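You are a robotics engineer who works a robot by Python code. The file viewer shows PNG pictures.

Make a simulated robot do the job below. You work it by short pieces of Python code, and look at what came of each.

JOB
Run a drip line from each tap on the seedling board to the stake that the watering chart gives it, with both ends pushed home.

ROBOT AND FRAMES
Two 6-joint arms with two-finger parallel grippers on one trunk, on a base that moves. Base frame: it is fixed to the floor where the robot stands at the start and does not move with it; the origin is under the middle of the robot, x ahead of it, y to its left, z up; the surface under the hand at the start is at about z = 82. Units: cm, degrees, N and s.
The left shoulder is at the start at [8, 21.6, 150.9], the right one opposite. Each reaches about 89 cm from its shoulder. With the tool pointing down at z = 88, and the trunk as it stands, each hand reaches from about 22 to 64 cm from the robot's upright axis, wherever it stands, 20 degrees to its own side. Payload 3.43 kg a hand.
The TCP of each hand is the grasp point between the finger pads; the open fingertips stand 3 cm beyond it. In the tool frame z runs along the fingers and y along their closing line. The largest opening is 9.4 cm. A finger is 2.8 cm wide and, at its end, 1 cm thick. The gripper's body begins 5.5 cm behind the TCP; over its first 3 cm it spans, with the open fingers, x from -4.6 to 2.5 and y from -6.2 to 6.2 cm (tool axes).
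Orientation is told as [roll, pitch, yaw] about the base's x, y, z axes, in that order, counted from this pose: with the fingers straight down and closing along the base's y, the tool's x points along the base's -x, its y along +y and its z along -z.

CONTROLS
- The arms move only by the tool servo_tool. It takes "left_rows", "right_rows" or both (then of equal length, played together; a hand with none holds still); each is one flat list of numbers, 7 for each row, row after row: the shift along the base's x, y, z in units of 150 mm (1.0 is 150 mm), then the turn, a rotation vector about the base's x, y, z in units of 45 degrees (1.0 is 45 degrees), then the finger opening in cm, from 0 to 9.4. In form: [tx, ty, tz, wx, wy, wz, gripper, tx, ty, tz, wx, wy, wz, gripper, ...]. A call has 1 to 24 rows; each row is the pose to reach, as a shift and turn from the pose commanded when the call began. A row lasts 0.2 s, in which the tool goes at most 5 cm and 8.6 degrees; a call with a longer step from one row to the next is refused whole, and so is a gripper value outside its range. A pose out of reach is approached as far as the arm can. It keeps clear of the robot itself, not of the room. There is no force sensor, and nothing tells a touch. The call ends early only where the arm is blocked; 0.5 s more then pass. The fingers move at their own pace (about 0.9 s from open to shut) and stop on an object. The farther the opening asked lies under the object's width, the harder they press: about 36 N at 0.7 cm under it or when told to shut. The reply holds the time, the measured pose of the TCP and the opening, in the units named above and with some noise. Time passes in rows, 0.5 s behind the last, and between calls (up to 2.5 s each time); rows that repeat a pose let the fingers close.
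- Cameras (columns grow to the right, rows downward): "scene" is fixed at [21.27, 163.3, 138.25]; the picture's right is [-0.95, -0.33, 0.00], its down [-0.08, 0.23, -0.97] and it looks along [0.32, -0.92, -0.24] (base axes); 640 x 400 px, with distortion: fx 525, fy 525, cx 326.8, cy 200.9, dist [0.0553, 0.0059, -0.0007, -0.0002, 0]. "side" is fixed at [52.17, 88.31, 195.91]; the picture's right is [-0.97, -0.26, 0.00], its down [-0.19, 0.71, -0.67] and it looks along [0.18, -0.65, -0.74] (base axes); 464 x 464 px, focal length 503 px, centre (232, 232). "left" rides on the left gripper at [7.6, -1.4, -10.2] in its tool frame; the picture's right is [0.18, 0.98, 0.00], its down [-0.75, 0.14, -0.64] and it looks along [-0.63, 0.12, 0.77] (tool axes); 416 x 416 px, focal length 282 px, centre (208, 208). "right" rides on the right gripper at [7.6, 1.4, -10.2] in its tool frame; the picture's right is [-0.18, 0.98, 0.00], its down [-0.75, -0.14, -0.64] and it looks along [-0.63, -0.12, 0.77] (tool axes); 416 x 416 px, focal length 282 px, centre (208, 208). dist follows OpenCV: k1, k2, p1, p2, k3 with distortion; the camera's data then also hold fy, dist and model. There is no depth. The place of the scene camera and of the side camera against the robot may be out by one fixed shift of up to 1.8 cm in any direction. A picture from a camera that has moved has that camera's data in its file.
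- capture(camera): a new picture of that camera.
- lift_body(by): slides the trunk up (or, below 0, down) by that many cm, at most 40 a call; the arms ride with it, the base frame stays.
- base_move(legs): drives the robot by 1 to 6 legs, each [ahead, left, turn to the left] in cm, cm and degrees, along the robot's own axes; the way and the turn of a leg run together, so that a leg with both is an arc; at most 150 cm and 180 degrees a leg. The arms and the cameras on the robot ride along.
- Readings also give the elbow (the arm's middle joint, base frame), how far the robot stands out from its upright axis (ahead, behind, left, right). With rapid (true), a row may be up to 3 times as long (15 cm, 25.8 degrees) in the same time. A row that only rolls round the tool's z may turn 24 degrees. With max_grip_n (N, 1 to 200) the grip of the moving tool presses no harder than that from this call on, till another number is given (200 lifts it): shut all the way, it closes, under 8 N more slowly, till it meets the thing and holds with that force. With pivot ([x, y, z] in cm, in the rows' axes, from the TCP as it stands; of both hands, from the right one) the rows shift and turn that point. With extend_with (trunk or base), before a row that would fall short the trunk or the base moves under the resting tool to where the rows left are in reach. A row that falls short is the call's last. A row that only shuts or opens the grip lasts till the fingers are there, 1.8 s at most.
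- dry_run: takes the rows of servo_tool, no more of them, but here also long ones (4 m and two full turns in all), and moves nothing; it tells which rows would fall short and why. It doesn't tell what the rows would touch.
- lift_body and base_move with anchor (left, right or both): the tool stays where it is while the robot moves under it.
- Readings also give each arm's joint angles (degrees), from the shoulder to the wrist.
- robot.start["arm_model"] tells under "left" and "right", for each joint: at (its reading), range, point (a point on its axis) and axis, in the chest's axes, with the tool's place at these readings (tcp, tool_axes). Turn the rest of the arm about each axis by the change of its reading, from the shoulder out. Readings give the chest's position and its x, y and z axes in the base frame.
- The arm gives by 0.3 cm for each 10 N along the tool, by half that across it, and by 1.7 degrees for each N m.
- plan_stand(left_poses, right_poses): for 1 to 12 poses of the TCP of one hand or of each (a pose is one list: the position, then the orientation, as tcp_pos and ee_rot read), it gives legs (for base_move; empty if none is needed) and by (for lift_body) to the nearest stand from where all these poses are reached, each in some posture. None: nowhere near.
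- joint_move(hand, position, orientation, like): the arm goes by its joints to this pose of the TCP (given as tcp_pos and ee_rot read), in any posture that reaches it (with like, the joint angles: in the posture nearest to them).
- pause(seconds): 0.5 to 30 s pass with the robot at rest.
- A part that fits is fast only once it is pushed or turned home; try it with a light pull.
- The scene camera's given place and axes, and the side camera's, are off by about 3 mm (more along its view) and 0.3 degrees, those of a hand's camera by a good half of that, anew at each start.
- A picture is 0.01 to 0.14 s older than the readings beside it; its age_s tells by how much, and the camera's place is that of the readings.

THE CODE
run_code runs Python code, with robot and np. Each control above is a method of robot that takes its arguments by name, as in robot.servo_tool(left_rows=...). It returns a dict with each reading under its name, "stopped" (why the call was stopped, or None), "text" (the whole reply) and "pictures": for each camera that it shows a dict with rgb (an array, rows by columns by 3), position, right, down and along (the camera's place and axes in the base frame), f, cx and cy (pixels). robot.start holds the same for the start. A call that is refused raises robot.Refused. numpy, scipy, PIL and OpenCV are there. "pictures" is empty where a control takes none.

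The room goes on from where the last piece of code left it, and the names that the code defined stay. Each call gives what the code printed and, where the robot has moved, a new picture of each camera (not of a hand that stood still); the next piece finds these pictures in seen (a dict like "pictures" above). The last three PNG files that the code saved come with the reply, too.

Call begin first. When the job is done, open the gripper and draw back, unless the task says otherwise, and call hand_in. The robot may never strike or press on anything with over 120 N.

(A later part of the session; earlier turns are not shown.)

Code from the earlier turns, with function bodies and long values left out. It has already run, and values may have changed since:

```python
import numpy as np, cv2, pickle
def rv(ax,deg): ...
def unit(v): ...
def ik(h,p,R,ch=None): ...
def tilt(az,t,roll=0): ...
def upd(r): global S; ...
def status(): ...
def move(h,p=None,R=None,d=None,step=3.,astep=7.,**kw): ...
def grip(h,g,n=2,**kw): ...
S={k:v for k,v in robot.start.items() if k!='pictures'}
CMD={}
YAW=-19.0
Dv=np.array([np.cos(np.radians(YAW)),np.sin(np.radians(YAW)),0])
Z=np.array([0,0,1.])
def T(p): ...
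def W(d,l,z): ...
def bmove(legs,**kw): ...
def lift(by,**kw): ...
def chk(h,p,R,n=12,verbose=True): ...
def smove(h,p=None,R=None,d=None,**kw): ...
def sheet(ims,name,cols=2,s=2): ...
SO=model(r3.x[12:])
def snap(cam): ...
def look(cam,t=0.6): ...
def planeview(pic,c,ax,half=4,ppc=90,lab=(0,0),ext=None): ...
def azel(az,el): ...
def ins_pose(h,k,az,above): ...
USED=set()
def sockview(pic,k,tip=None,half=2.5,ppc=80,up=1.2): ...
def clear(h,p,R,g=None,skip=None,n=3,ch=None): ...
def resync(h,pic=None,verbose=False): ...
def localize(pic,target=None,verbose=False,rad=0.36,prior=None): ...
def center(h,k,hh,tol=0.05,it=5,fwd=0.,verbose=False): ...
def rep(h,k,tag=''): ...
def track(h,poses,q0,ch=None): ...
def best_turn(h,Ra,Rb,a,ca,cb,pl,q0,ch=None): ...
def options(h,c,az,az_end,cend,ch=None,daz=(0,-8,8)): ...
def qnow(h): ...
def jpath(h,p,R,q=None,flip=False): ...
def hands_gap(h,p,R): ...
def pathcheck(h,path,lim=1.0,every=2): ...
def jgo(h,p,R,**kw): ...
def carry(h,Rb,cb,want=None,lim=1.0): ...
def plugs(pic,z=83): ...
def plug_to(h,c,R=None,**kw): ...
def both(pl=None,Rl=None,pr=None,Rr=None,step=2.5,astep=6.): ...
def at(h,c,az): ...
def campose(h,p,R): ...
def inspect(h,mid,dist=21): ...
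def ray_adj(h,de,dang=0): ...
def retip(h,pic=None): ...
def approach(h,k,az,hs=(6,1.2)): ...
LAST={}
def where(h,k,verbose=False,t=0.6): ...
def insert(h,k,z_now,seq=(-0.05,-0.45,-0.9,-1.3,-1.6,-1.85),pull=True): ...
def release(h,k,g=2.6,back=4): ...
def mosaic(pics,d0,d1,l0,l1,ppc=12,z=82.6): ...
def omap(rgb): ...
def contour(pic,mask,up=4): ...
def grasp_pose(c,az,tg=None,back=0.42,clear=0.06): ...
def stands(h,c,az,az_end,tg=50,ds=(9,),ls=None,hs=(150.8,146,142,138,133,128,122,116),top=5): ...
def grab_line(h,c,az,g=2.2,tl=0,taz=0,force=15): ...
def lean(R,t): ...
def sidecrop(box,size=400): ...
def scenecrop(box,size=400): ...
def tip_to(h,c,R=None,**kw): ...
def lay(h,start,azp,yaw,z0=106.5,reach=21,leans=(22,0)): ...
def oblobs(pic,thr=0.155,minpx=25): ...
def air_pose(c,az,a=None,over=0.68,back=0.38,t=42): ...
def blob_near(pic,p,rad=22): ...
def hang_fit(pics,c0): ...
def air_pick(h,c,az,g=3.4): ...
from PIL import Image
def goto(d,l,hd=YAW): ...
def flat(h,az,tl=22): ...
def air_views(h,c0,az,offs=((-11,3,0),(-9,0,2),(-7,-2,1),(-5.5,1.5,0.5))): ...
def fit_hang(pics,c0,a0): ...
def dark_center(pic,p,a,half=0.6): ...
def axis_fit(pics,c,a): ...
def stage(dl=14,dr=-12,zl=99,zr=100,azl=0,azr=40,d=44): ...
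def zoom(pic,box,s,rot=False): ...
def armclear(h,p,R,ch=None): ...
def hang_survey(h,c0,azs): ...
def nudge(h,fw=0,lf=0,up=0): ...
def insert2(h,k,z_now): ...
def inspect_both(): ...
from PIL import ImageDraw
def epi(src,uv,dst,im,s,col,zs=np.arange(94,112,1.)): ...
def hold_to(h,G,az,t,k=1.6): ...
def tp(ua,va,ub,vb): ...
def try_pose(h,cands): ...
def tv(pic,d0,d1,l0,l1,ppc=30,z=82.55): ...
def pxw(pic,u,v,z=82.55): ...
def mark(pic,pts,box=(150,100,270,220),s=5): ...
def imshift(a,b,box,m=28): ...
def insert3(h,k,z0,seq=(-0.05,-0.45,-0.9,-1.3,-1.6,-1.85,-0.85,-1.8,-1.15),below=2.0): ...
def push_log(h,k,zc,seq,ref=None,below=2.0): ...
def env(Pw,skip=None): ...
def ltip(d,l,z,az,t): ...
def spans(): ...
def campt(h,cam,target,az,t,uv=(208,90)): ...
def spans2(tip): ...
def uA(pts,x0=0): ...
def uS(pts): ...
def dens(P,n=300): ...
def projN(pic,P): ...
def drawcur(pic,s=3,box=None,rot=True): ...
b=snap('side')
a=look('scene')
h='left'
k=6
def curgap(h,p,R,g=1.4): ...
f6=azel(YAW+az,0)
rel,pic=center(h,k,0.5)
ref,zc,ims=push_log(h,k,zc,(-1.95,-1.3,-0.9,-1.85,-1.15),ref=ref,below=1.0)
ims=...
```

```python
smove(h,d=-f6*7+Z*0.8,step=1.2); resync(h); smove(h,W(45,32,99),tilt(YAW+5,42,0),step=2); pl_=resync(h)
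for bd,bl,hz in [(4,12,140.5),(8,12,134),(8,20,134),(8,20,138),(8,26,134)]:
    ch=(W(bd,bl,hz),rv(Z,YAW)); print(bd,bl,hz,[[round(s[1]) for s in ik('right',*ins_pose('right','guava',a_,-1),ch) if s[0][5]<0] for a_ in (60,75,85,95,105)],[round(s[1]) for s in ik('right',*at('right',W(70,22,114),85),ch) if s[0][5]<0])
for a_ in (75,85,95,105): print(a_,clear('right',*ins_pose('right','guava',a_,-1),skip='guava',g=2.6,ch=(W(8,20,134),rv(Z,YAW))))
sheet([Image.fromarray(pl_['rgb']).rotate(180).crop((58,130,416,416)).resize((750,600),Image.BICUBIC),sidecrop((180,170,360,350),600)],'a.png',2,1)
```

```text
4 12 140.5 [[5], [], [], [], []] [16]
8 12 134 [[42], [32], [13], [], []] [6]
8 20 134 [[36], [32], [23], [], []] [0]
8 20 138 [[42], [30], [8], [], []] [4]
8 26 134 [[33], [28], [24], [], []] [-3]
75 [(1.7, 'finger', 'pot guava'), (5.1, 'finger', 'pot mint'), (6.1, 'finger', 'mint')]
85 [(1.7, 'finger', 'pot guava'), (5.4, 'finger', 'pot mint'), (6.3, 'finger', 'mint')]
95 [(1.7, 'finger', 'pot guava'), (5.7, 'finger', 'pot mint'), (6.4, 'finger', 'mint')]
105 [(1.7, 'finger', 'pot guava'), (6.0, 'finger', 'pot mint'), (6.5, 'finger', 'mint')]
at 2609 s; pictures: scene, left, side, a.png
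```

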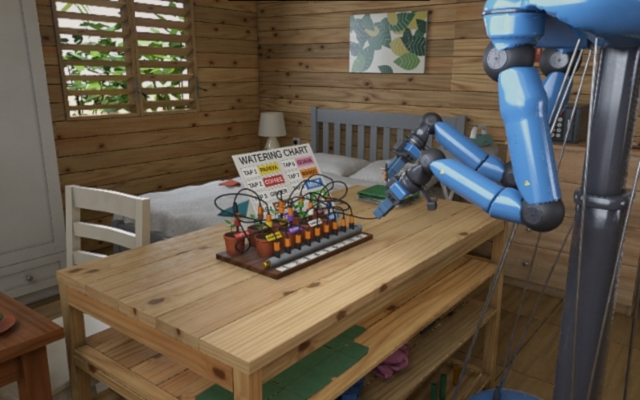

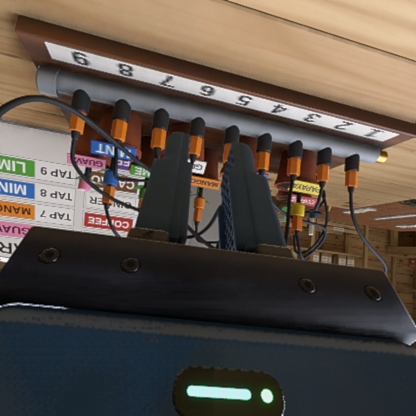

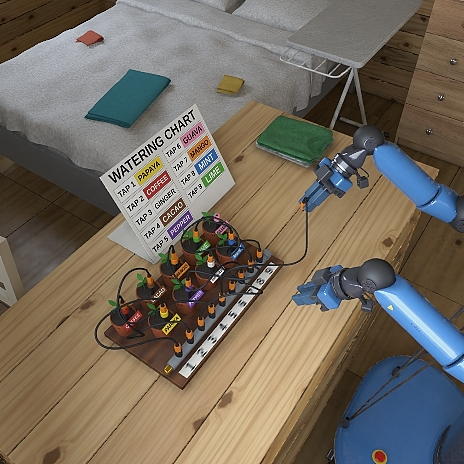

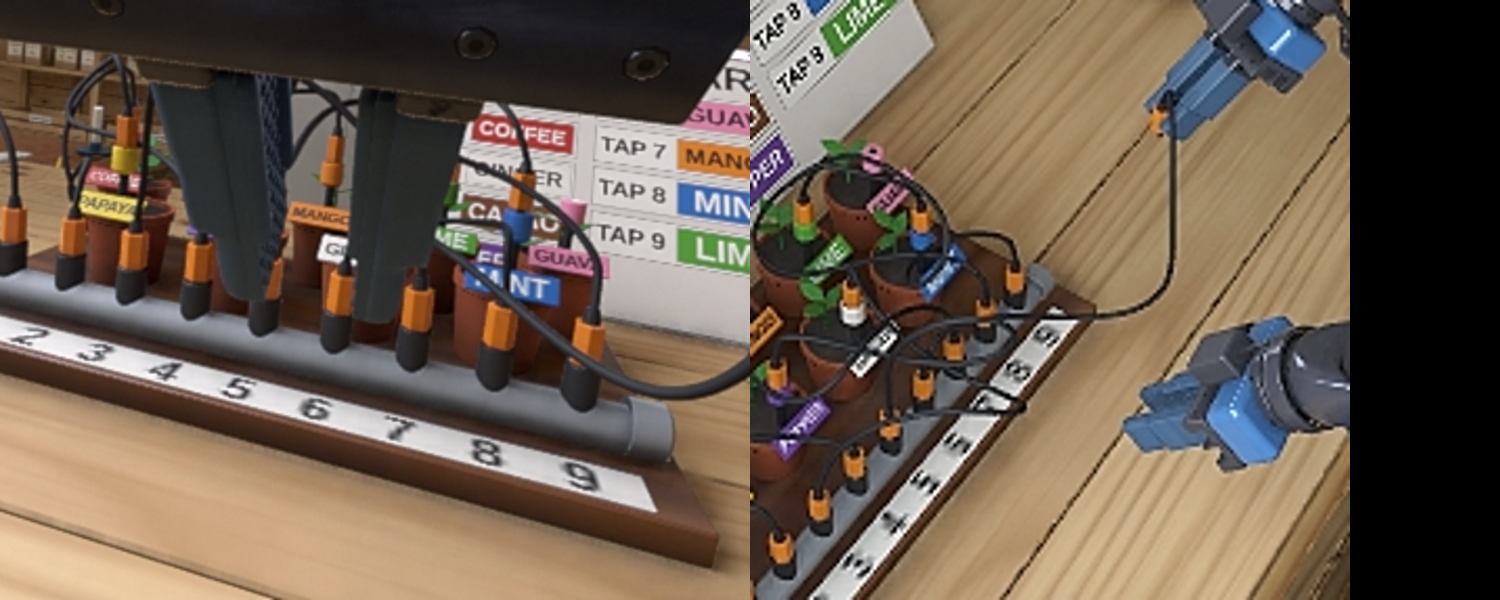

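```python
smove('left',W(46,40,114),tilt(YAW-20,42,0),step=2.5)
b=T(np.r_[S['robot x, y, heading'][:2],0]); bmove([[7.7-b[0],18-b[1],0]],anchor='right'); resync('left'); resync('right')
h='right'; k='guava'
for c,a_ in [(W(61,22,121),50),(W(70,22,118),60),(W(78,19,108),70)]:
    print(T(c),chk(h,*at(h,c,a_)),round(np.linalg.norm(c+Z*2-SO[6]-Z*3),1),round(hands_gap(h,*at(h,c,a_)),1))
```

```text
MSG ['left hand out of reach, approached as far as the arm can: row 6 (row 6: joint 3 at its end (1 is at the shoulder); short by 2.5 cm and 4.0 degrees)']
STOPPED None ['left']
Traceback (most recent call last):
  File "code294", line 1, in <module>
    smove('left',W(46,40,114),tilt(YAW-20,42,0),step=2.5)
    ~~~~~^^^^^^^^^^^^^^^^^^^^^^^^^^^^^^^^^^^^^^^^^^^^^^^^
  File "code6", line 15, in smove
    return move(h,p,R,**kw)
  File "code43", line 15, in play
    raise Stop()
Stop
at 2612 s; pictures: scene, left, side
```

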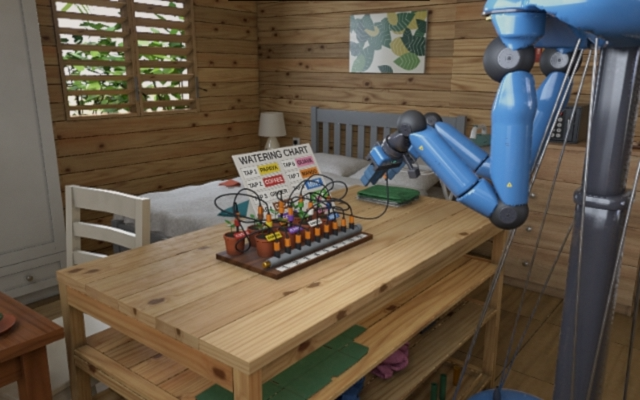

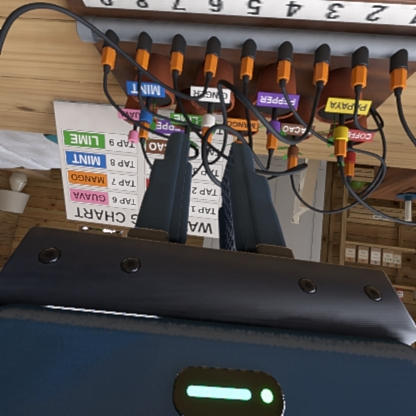

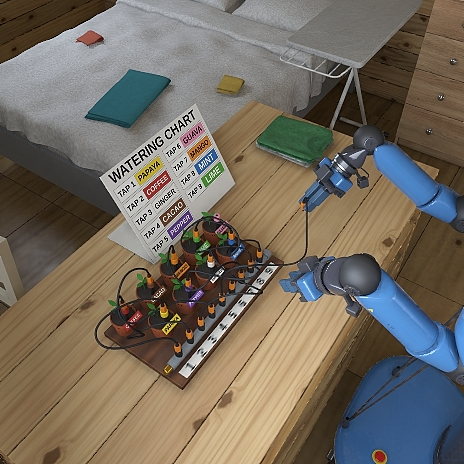

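```python
resync('left'); status()
for c,a_,t in [(W(50,52,114),0,42),(W(50,58,118),5,50),(W(52,50,118),0,55),(W(48,62,118),10,50)]:
    R=tilt(YAW+a_,t,0); print(T(c),chk('left',c,R),curgap('left',c,R,2.1))
```

```text
left [ 55.7   20.7  109.53] [ -0.4 -41.9 -31.5] gap 2.03 q [ 20.1 -10.7   0.  146.7  21.8 -98.5 -22.3] err [ 0.02 -0.02  0.13] 0.05
right [ 56.48  -9.77 105.6 ] [  0.2 -41.9  36. ] gap 1.4 q [-11.7   8.6   0.  116.5  27.3 -91.7 -34.1] err [-0.23 -0.02  0.05] 0.22
chest [7.81, 9.69, 140.9] base [8.06, 9.66, -18.8] t 2615.9
[ 50.  52. 114.] (np.float64(1.5), np.float64(3.0), array([  37.64,    8.46,    0.  ,  135.81,   25.41, -107.13,  -21.98])) {3: (np.float64(13.3), 'finger'), 5: (np.float64(13.4), 'finger'), 7: (np.float64(16.6), 'finger'), 9: (np.float64(23.6), 'finger')}
[ 50.  58. 118.] (np.float64(1.0), np.float64(3.2), array([  46.28,   13.25,    0.  ,  133.95,   31.38, -103.24,  -21.6 ])) {3: (np.float64(19.9), 'finger'), 5: (np.float64(20.2), 'finger'), 7: (np.float64(21.7), 'finger'), 9: (np.float64(29.9), 'finger')}
[ 52.  50. 118.] (np.float64(1.0), np.float64(2.4), array([ 35.79,   6.6 ,   0.  , 139.84,  28.93, -96.39, -19.05])) {3: (np.float64(15.0), 'finger'), 5: (np.float64(13.1), 'finger'), 7: (np.float64(17.2), 'finger'), 9: (np.float64(23.2), 'finger')}
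[ 48.  62. 118.] (np.float64(0.9), np.float64(3.6), array([  51.74,   14.19,    0.  ,  132.44,   31.64, -102.89,  -22.12])) {3: (np.float64(23.4), 'finger'), 5: (np.float64(24.4), 'finger'), 7: (np.float64(25.2), 'finger'), 9: (np.float64(34.0), 'finger')}
at 2616 s; pictures: scene, side
```

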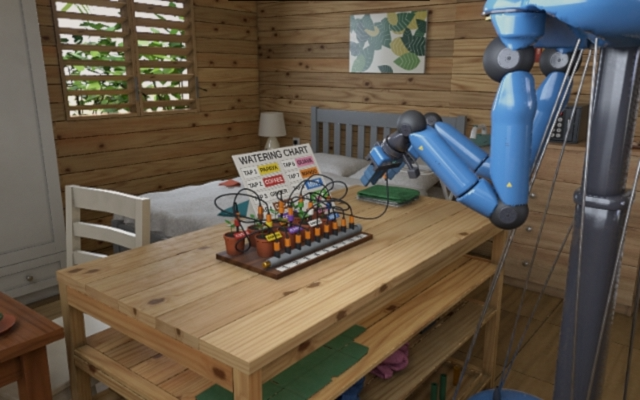

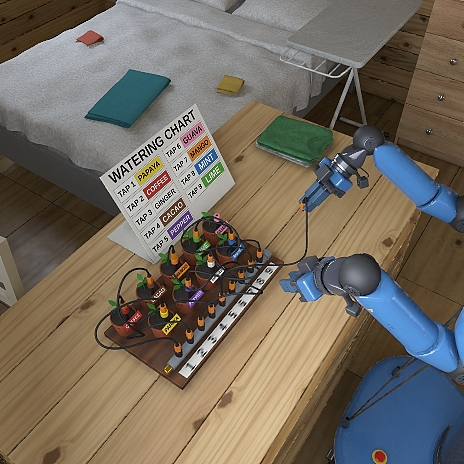

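```python
smove('left',W(48.5,48,110),tilt(YAW+0,42,0),step=2); smove('left',W(51,54,115),tilt(YAW+0,48,0),step=2); resync('left')
b=T(np.r_[S['robot x, y, heading'][:2],0]); bmove([[7.7-b[0],18-b[1],0]],anchor='right'); resync('left'); resync('right')
h='right'; k='guava'
for c,a_ in [(W(61,22,121),50),(W(62,22,118),40),(W(70,22,118),60),(W(78,19,108),70)]:
    print(T(c),chk(h,*at(h,c,a_)),round(np.linalg.norm(c+Z*2-SO[6]-Z*3),1),round(hands_gap(h,*at(h,c,a_)),1))
```

```text
base [12.7, 15.09, -19.0] [ 7.1 18.4  0. ]
[ 61.  22. 121.] (np.float64(0.5), np.float64(3.1), array([ -20.31,   28.63,    0.  ,  125.5 ,   21.27, -114.5 ,  -13.67])) 34.2 31.5
[ 62.  22. 118.] (np.float64(6.8), np.float64(4.0), array([ -23.6 ,   24.28,    0.  ,  125.07,   11.38, -108.18,   -8.63])) 31.3 30.4
[ 70.  22. 118.] (np.float64(10.9), np.float64(3.2), array([ -13.85,   35.71,    0.  ,  102.43,   29.77, -104.09,  -29.66])) 31.6 34.6
[ 78.  19. 108.] (np.float64(17.9), np.float64(6.2), array([ -7.3 ,  41.66,   0.  ,  70.45,  36.44, -89.67, -55.3 ])) 27.3 38.3
at 2625 s; pictures: scene, left, side
```

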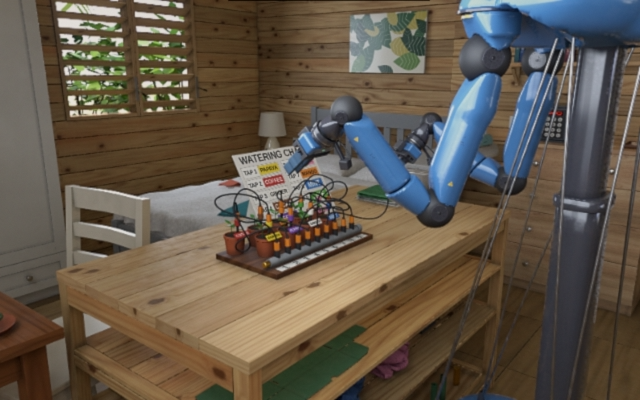

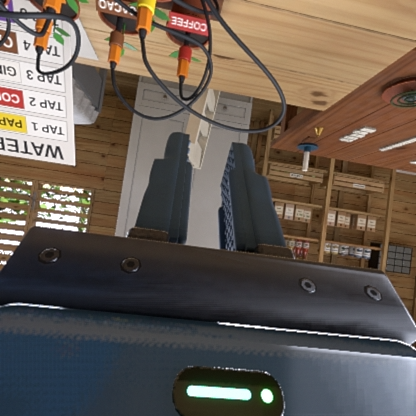

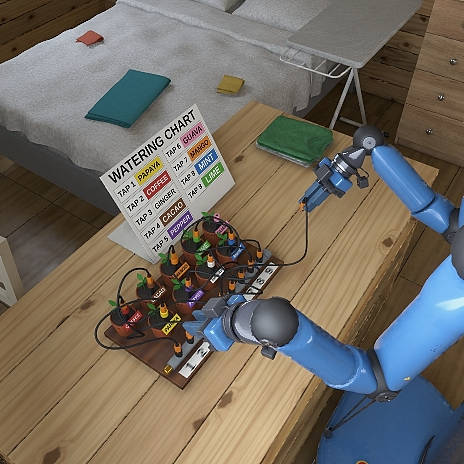

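```python
ims=[]
for c,a_ in [(W(61,18,119),45),(W(71,19,119),60)]:
    print(round(np.linalg.norm(c+Z*2-SO[6]-Z*3),1)); smove(h,*at(h,c,a_),step=1.5); upd(robot.pause(seconds=.6))
    ims+=[sidecrop((180,140,350,310),510)]
smove('left',W(54,50,116),tilt(YAW-50,42,0),step=2); a=resync('left')
sheet(ims+[Image.fromarray(a['rgb']).rotate(180).crop((58,160,358,416)).resize((598,510),Image.BICUBIC)],'a.png',3,1)
```

```text
34.0
33.9
Traceback (most recent call last):
  File "code297", line 5, in <module>
    smove('left',W(54,50,116),tilt(YAW-50,42,0),step=2); a=resync('left')
    ~~~~~^^^^^^^^^^^^^^^^^^^^^^^^^^^^^^^^^^^^^^^^^^^^^^
  File "code6", line 14, in smove
    if w<-0.5 or b>40: raise Exception(f'bad path {w} {b} {q}')
                       ^^^^^^^^^^^^^^^^^^^^^^^^^^^^^^^^^^^^^^^^
Exception: bad path -9.7 2.3 [  34.66   18.21    0.    126.15   54.11 -124.65  -44.87]
at 2634 s; pictures: scene, right, side
```

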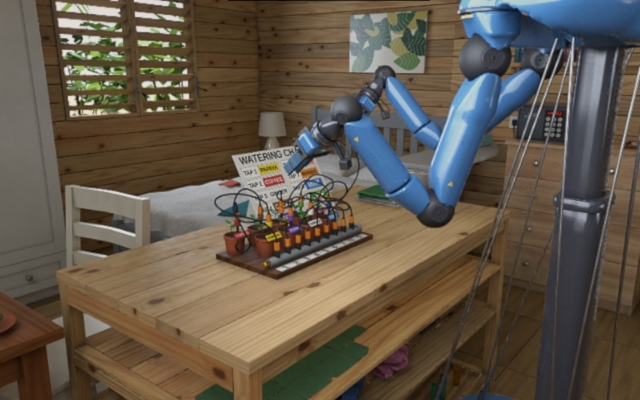

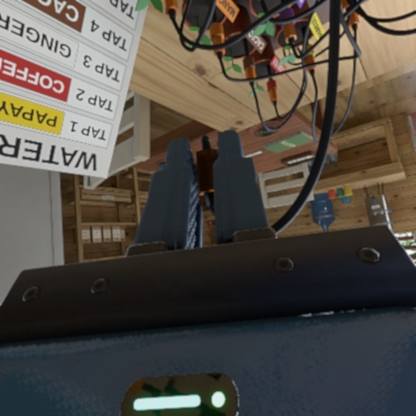

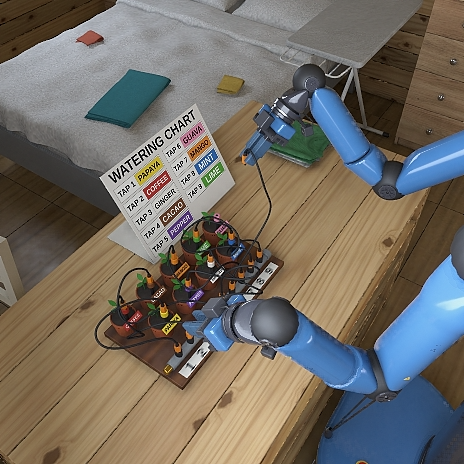

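```python
smove(h,*at(h,W(78,18,109),70),step=1.5)
print(chk('left',CMD['left'][0]+Z*6,tilt(YAW,58,0)))
smove('left',W(52,60,118),tilt(YAW,60,0),step=2); resync('left')
lift(-6,anchor='right'); resync('left'); resync(h); status()
az=82; p,R=ins_pose(h,k,az,3.5); print(chk(h,p,R),chk(h,*ins_pose(h,k,az,-2)))
smove(h,p,R,step=1.5); pic=resync(h); q,obs=localize(pic,k,True)
sheet([Image.fromarray(pic['rgb']).rotate(180).crop((58,130,358,416)).resize((630,600),Image.BICUBIC),sidecrop((170,140,340,310),600),sockview(pic,k,ppc=100)],'a.png',3,1)
```

```text
(np.float64(7.9), np.float64(2.1), array([ 43.51,  11.7 ,   0.  , 139.14,  36.41, -99.41, -19.92]))
left [ 68.75  39.83 112.03] [  0.1 -60.  -19.3] gap 2.03 q [ 47.2   3.6   0.  140.   39.7 -93.3 -26.1] err [0.05 0.08 0.09] 0.03
right [ 78.41 -10.04 110.45] [  0.2 -42.3  51. ] gap 1.37 q [ -6.3  45.8   0.   75.6  37.6 -97.6 -50.5] err [ 0.01  0.03 -0.03] 0.05
chest [12.97, 14.74, 134.83] base [12.71, 15.09, -19.0] t 2644.6
(np.float64(19.2), np.float64(7.8), array([ -6.07,  52.31,   0.  ,  46.42,  40.51, -87.17, -73.61])) (np.float64(19.2), np.float64(9.1), array([ -6.07,  53.4 ,   0.  ,  34.38,  41.39, -78.88, -80.83]))
right shift [0.14 0.03 0.07] [('guava', np.float64(0.02), [-0.0, 0.0])]
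at 2648 s; pictures: scene, right, left, side, a.png
```

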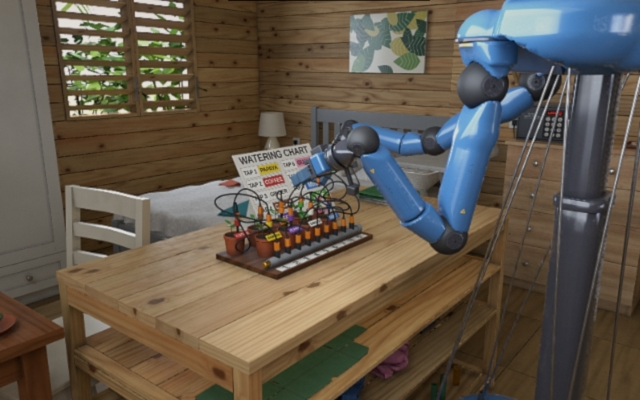

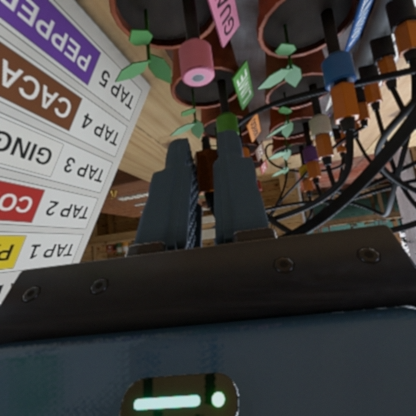

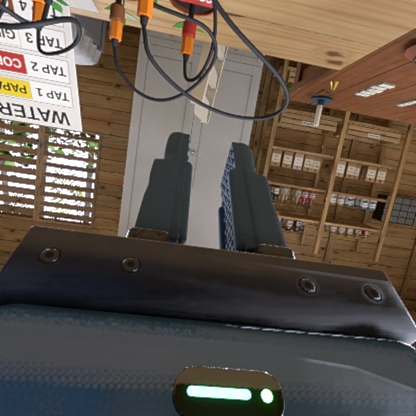

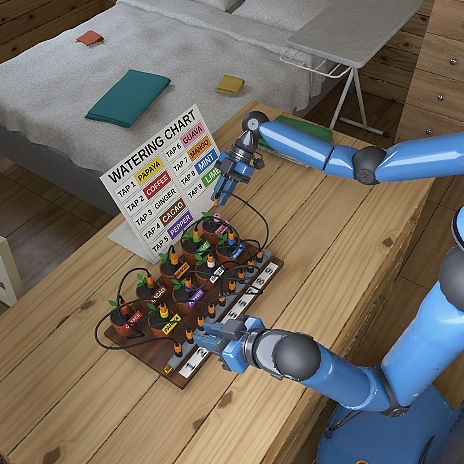

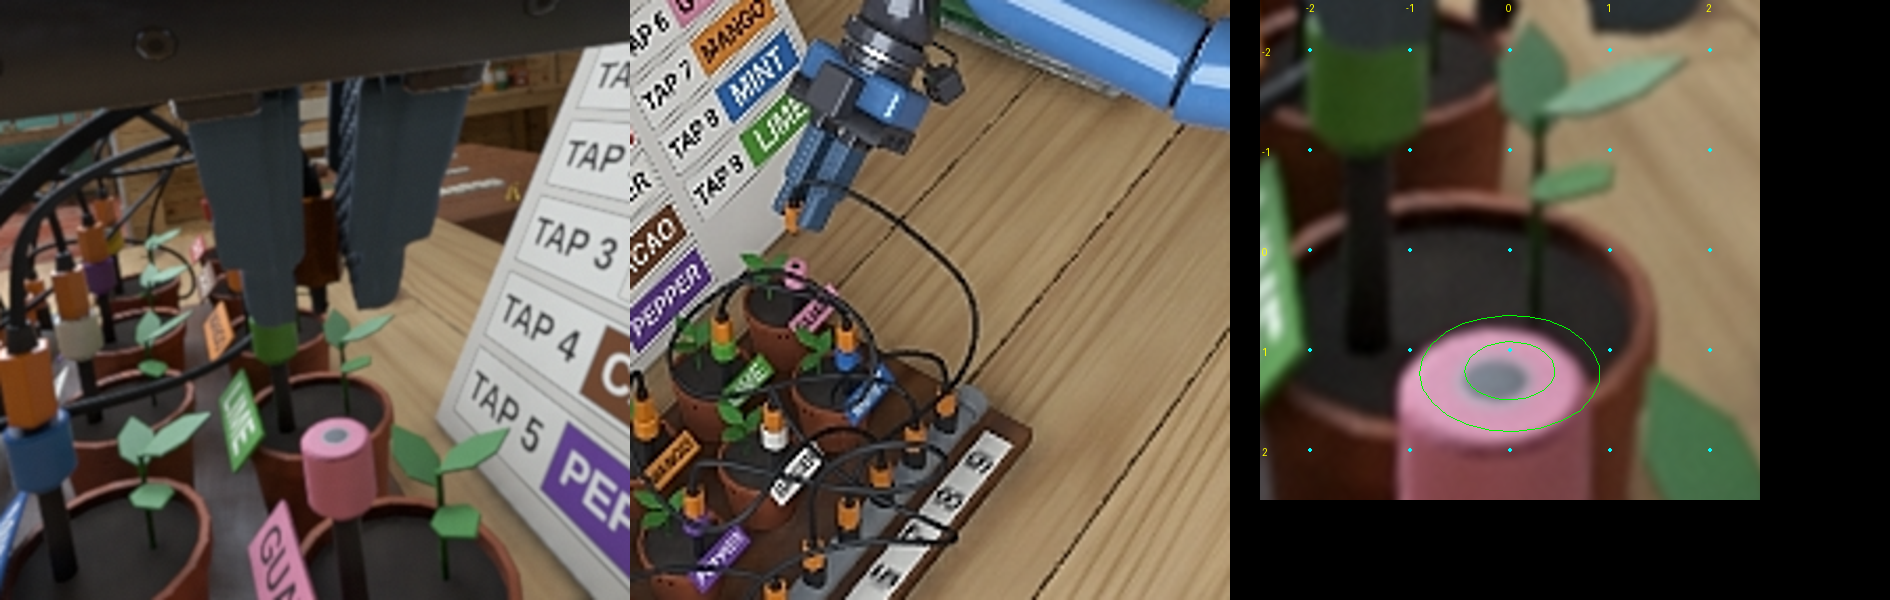

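```python
SO[k]=SO[k]-Dv*0.13; LAST[h]=np.zeros(3); ims=[]
smove(h,ins_pose(h,k,az,1.8)[0],R,step=0.8); rep(h,k,'1.8')
smove(h,ins_pose(h,k,az,1.0)[0],R,step=0.6); rep(h,k,'1.0')
rel,pic=center(h,k,0.55); ims.append(sockview(pic,k,SO[k]+rel))
sheet(ims,'a.png',3,1.2)
```

```text
1.8 [ 0.2  -0.01  1.82] ['guava'] ang 0.3 gap 1.37
1.0 [0.13 0.06 1.03] ['guava'] ang 0.33 gap 1.37
 fwd,left,up [0.14 0.06 1.02] ['guava']
 fwd,left,up [ 0.05 -0.03  0.59] ['guava']
 fwd,left,up [0.03 0.02 0.53] ['guava']
at 2658 s; pictures: scene, right, side, a.png
```

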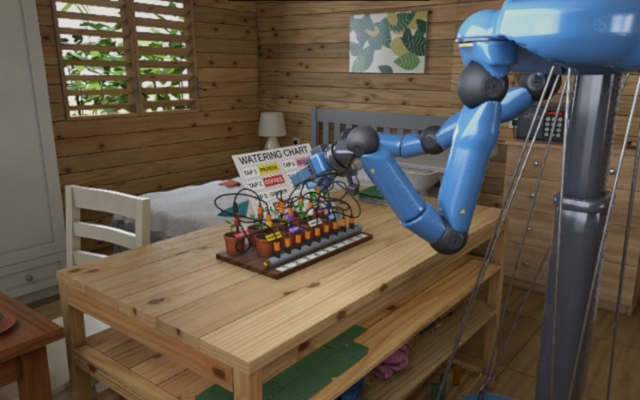

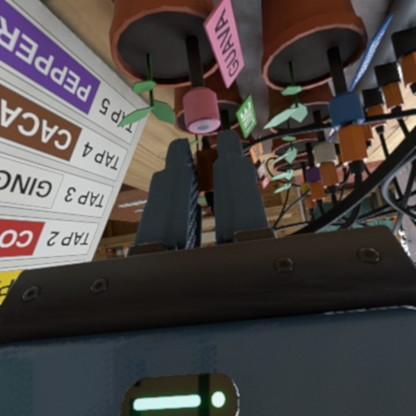

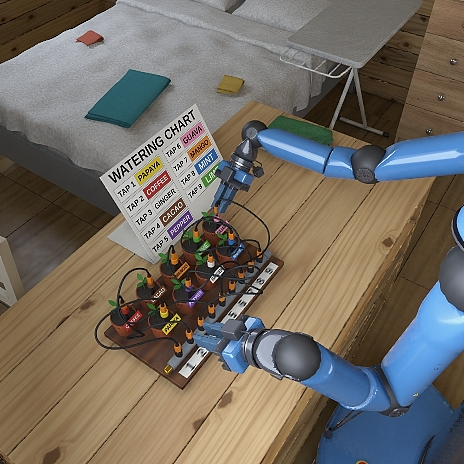

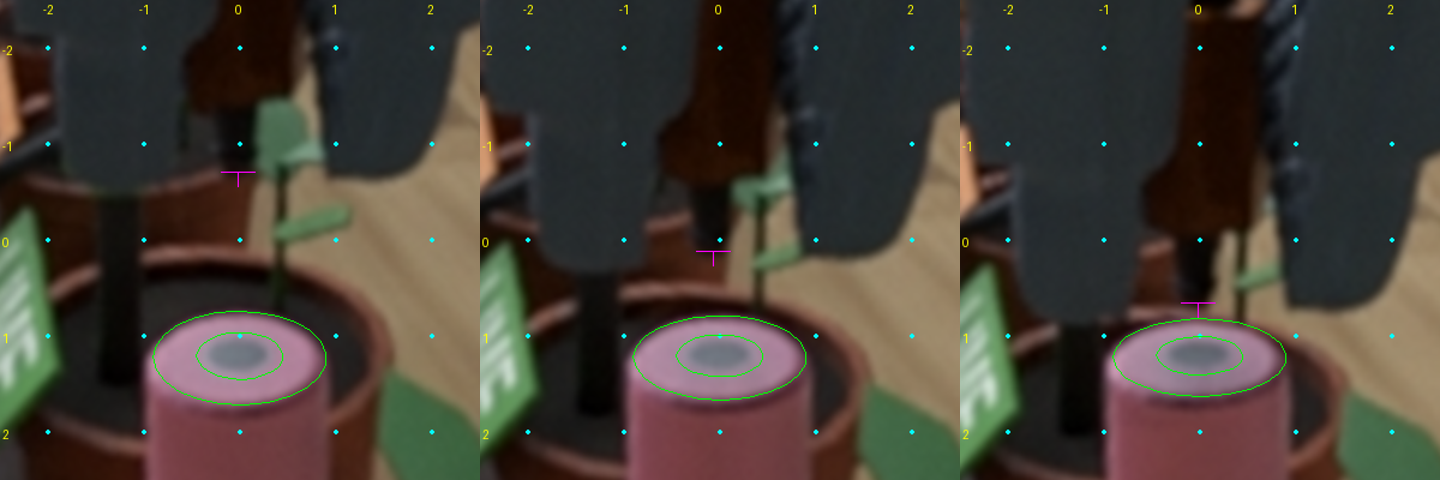

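```python
ref,zc,ims=push_log(h,k,float(rel[2]),(0.05,-0.4,-0.85),below=1.2)
sheet(ims,'a.png',3,1)
```

```text
0.05 travel 0.46 side -0.01 0.94 gap 1.36
-0.4 travel 0.75 side -0.03 0.9 gap 1.28
-0.85 travel 0.93 side -0.02 0.87 gap 1.28
at 2665 s; pictures: scene, right, side, a.png
```

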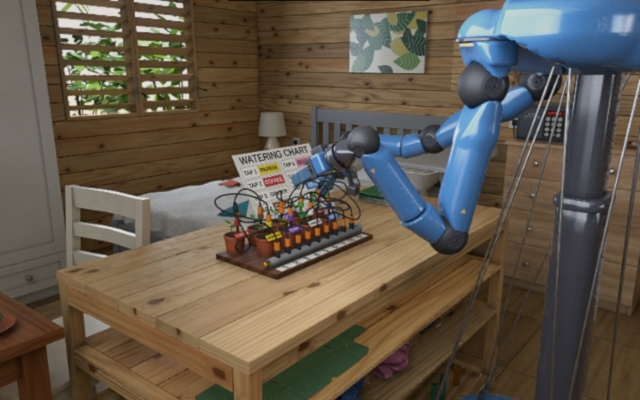

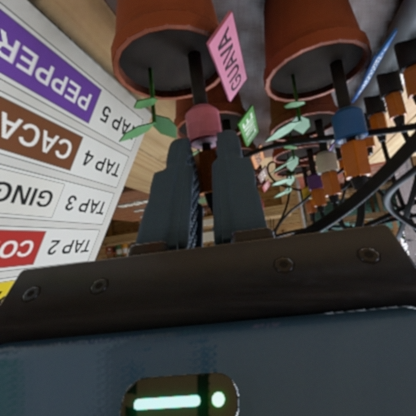

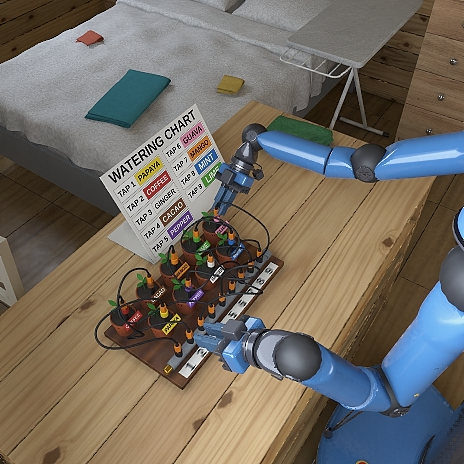

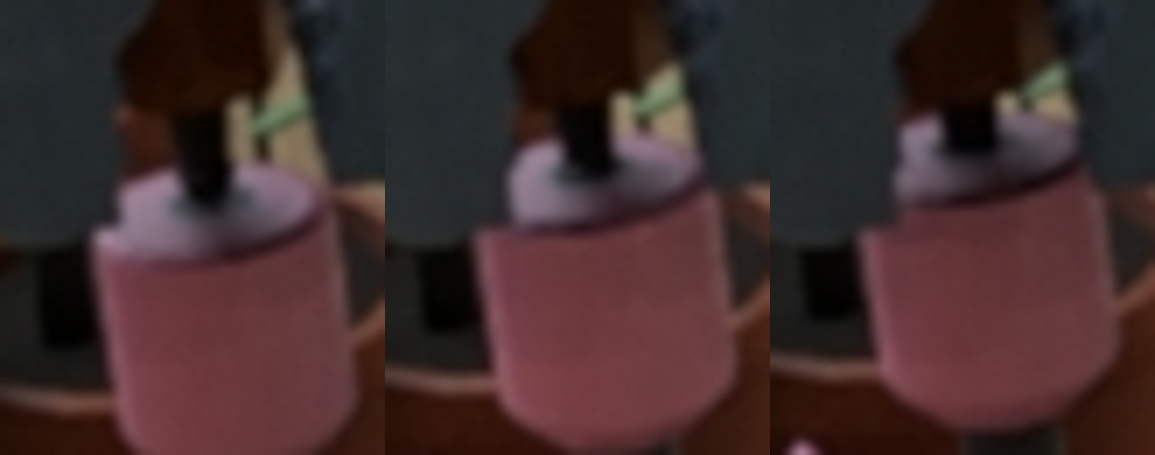

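```python
ref,zc,ims=push_log(h,k,zc,(-1.3,-1.6,-1.9),ref=ref,below=1.2)
sheet(ims,'a.png',3,1)
```

```text
-1.3 travel 1.08 side -0.03 0.82 gap 1.28
-1.6 travel 1.38 side -0.04 0.67 gap 1.28
-1.9 travel 1.39 side -0.05 0.66 gap 1.28
at 2669 s; pictures: scene, right, side, a.png
```

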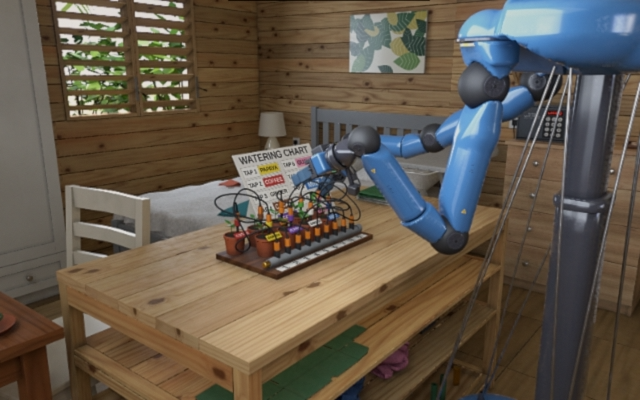

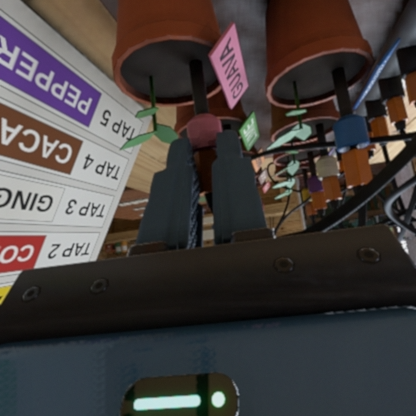

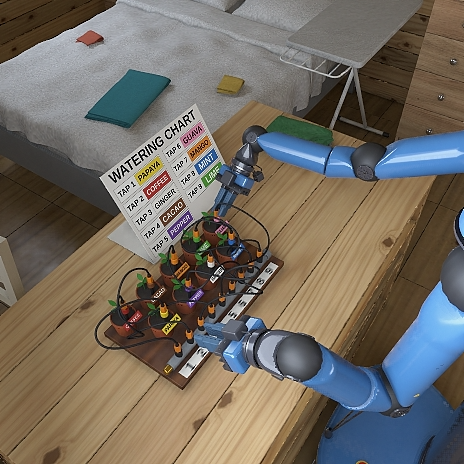

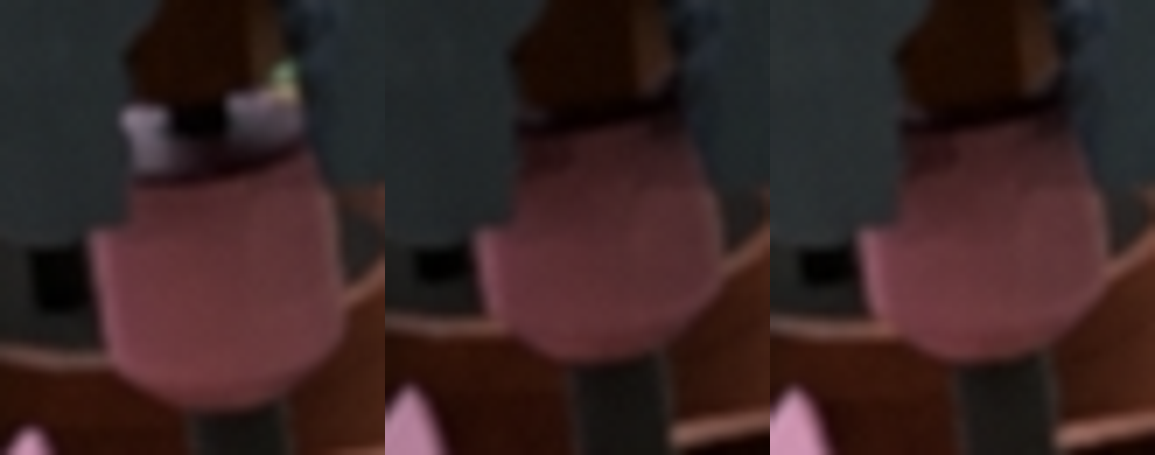

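```python
move(h,d=Z*(-1.0-zc),step=.3)
grip(h,1.9,n=2); nudge(h,fw=-0.15,up=0.6); pic=look(h); i2=zoom(pic,(180,100,235,165),7,True)
gap=grip(h,0,n=4); pic=look(h); i3=zoom(pic,(180,100,235,165),7,True); print(gap)
ref,zc,ims=push_log(h,k,0.,(-0.5,-0.85,-1.05,-0.4,0.1,-0.95,-0.15),below=1.0)
sheet([i2,i3]+ims,'a.png',5,0.9)
```

```text
1.25
-0.5 travel -0.01 side -0.0 0.99 gap 1.25
-0.85 travel 0.0 side 0.0 0.96 gap 1.25
-1.05 travel 0.0 side 0.0 0.96 gap 1.25
-0.4 travel 0.0 side 0.0 0.99 gap 1.25
0.1 travel 0.01 side 0.0 0.99 gap 1.25
-0.95 travel 0.0 side 0.0 0.97 gap 1.25
-0.15 travel 0.01 side 0.0 0.99 gap 1.25
at 2684 s; pictures: scene, right, side, a.png
```

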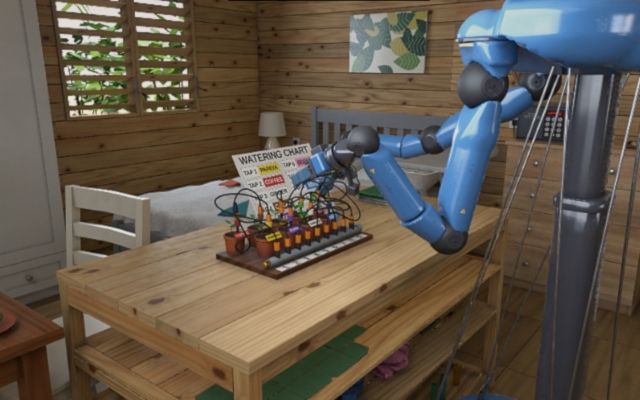

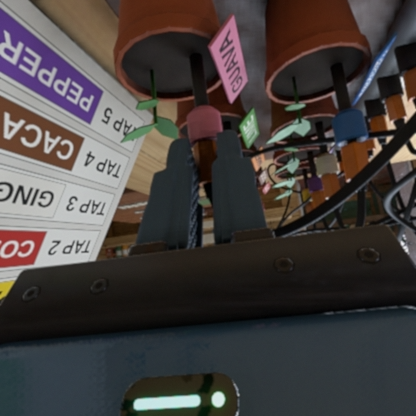

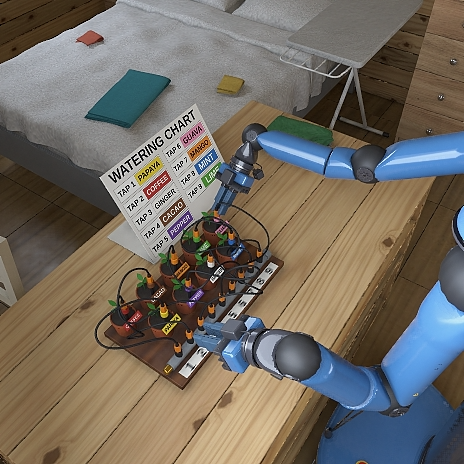

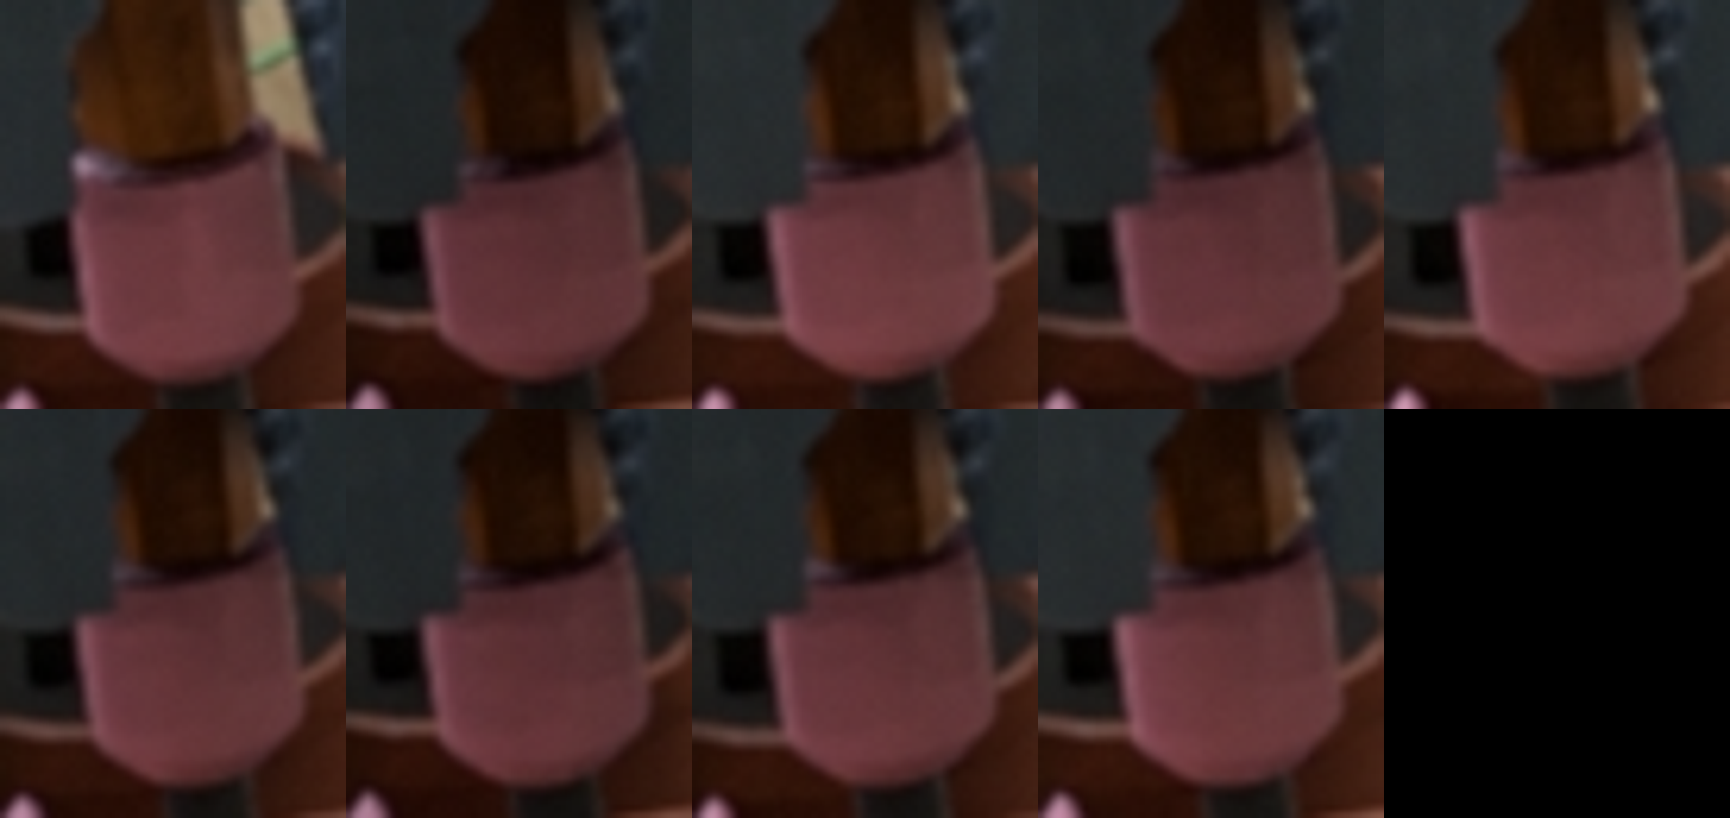

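```python
USED.add('guava'); grip(h,2.3,n=2); f=azel(YAW+88,0); ims=[]
for d,u in ((2.2,0.3),(2.5,0.5)):
    move(h,d=-f*d+Z*u,step=0.8); pic=look(h)
    ims+=[Image.fromarray(pic['rgb']).rotate(180).crop((0,130,358,416)).resize((563,450),Image.BICUBIC),sidecrop((180,140,310,270),450),sockview(pic,k,ppc=90)]
sheet(ims,'a.png',3,1)
```

```text
at 2688 s; pictures: scene, right, side, a.png
```

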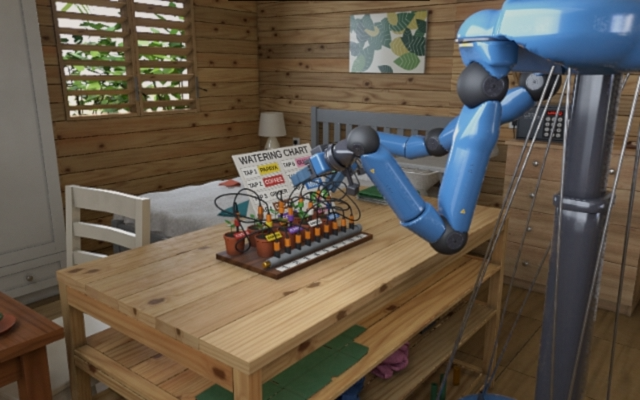

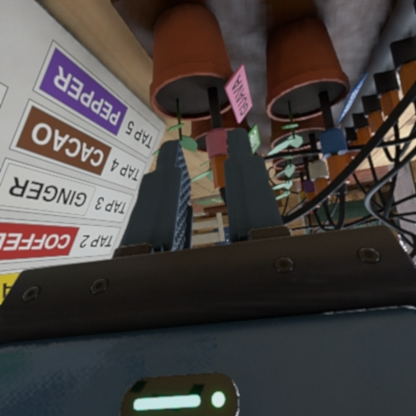

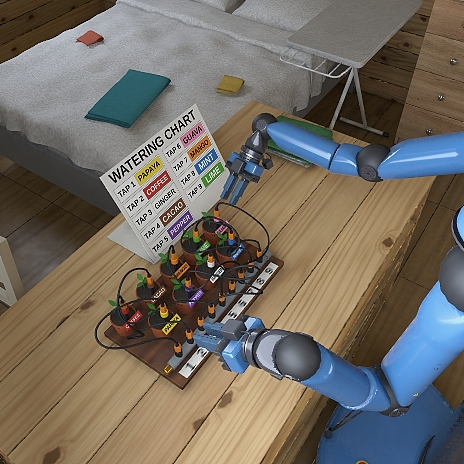

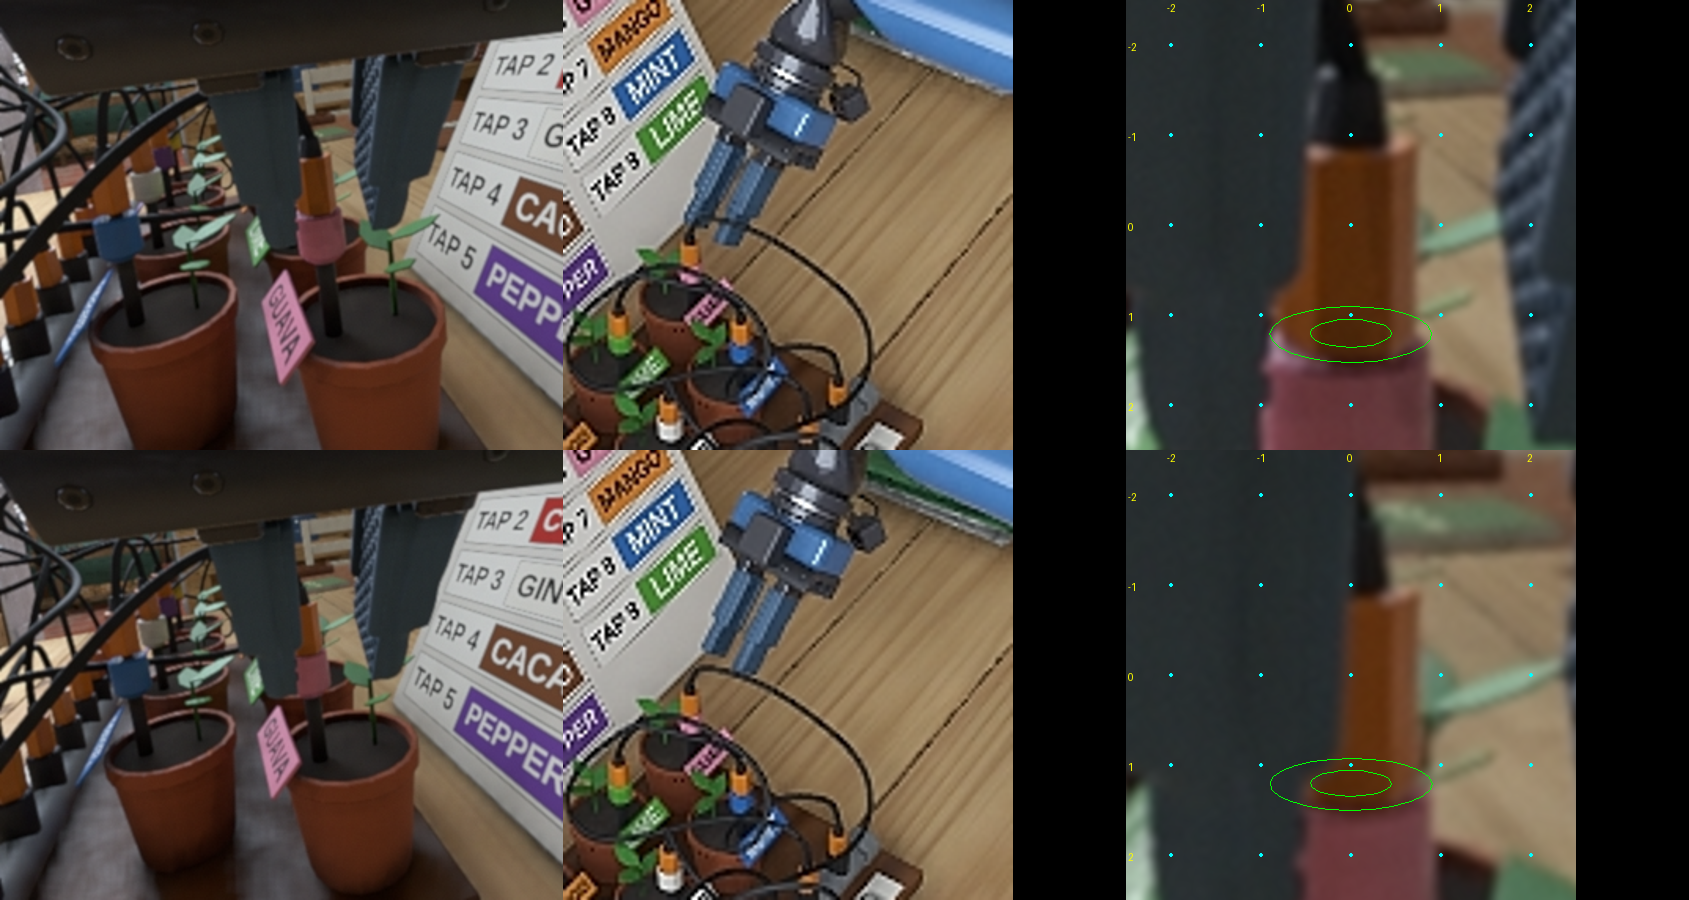

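```python
move(h,d=-f*5+Z*1.5,step=1.2); resync(h); grip(h,9.0,n=2); INS=[]
pic=look(h); INS.append(pic)
def sv(pic,k,ppc=75):
    c=SO[k]; v=unit(c-pic['position']); e=unit(np.cross(-Z,v)); im=planeview(pic,c+Z*0.6,(e,-Z),2.2,ppc); dr=ImageDraw.Draw(im)
    dr.text((30,im.height-14),f"{k} d={np.linalg.norm(c-pic['position']):.0f} el={np.degrees(np.arcsin(-v[2])):.0f}",fill=(255,255,255)); return im
print(T(pic['position']))
sheet([Image.fromarray(pic['rgb']).rotate(180).crop((0,130,416,416)).resize((1040,715),Image.BICUBIC)],'a.png',1,1)
sheet([sv(pic,k_) for k_ in ('guava','mint','lime','ginger','mango')],'b.png',5,1)
```

```text
[ 76.36  -5.17 102.32]
at 2693 s; pictures: scene, right, side, a.png, b.png
```

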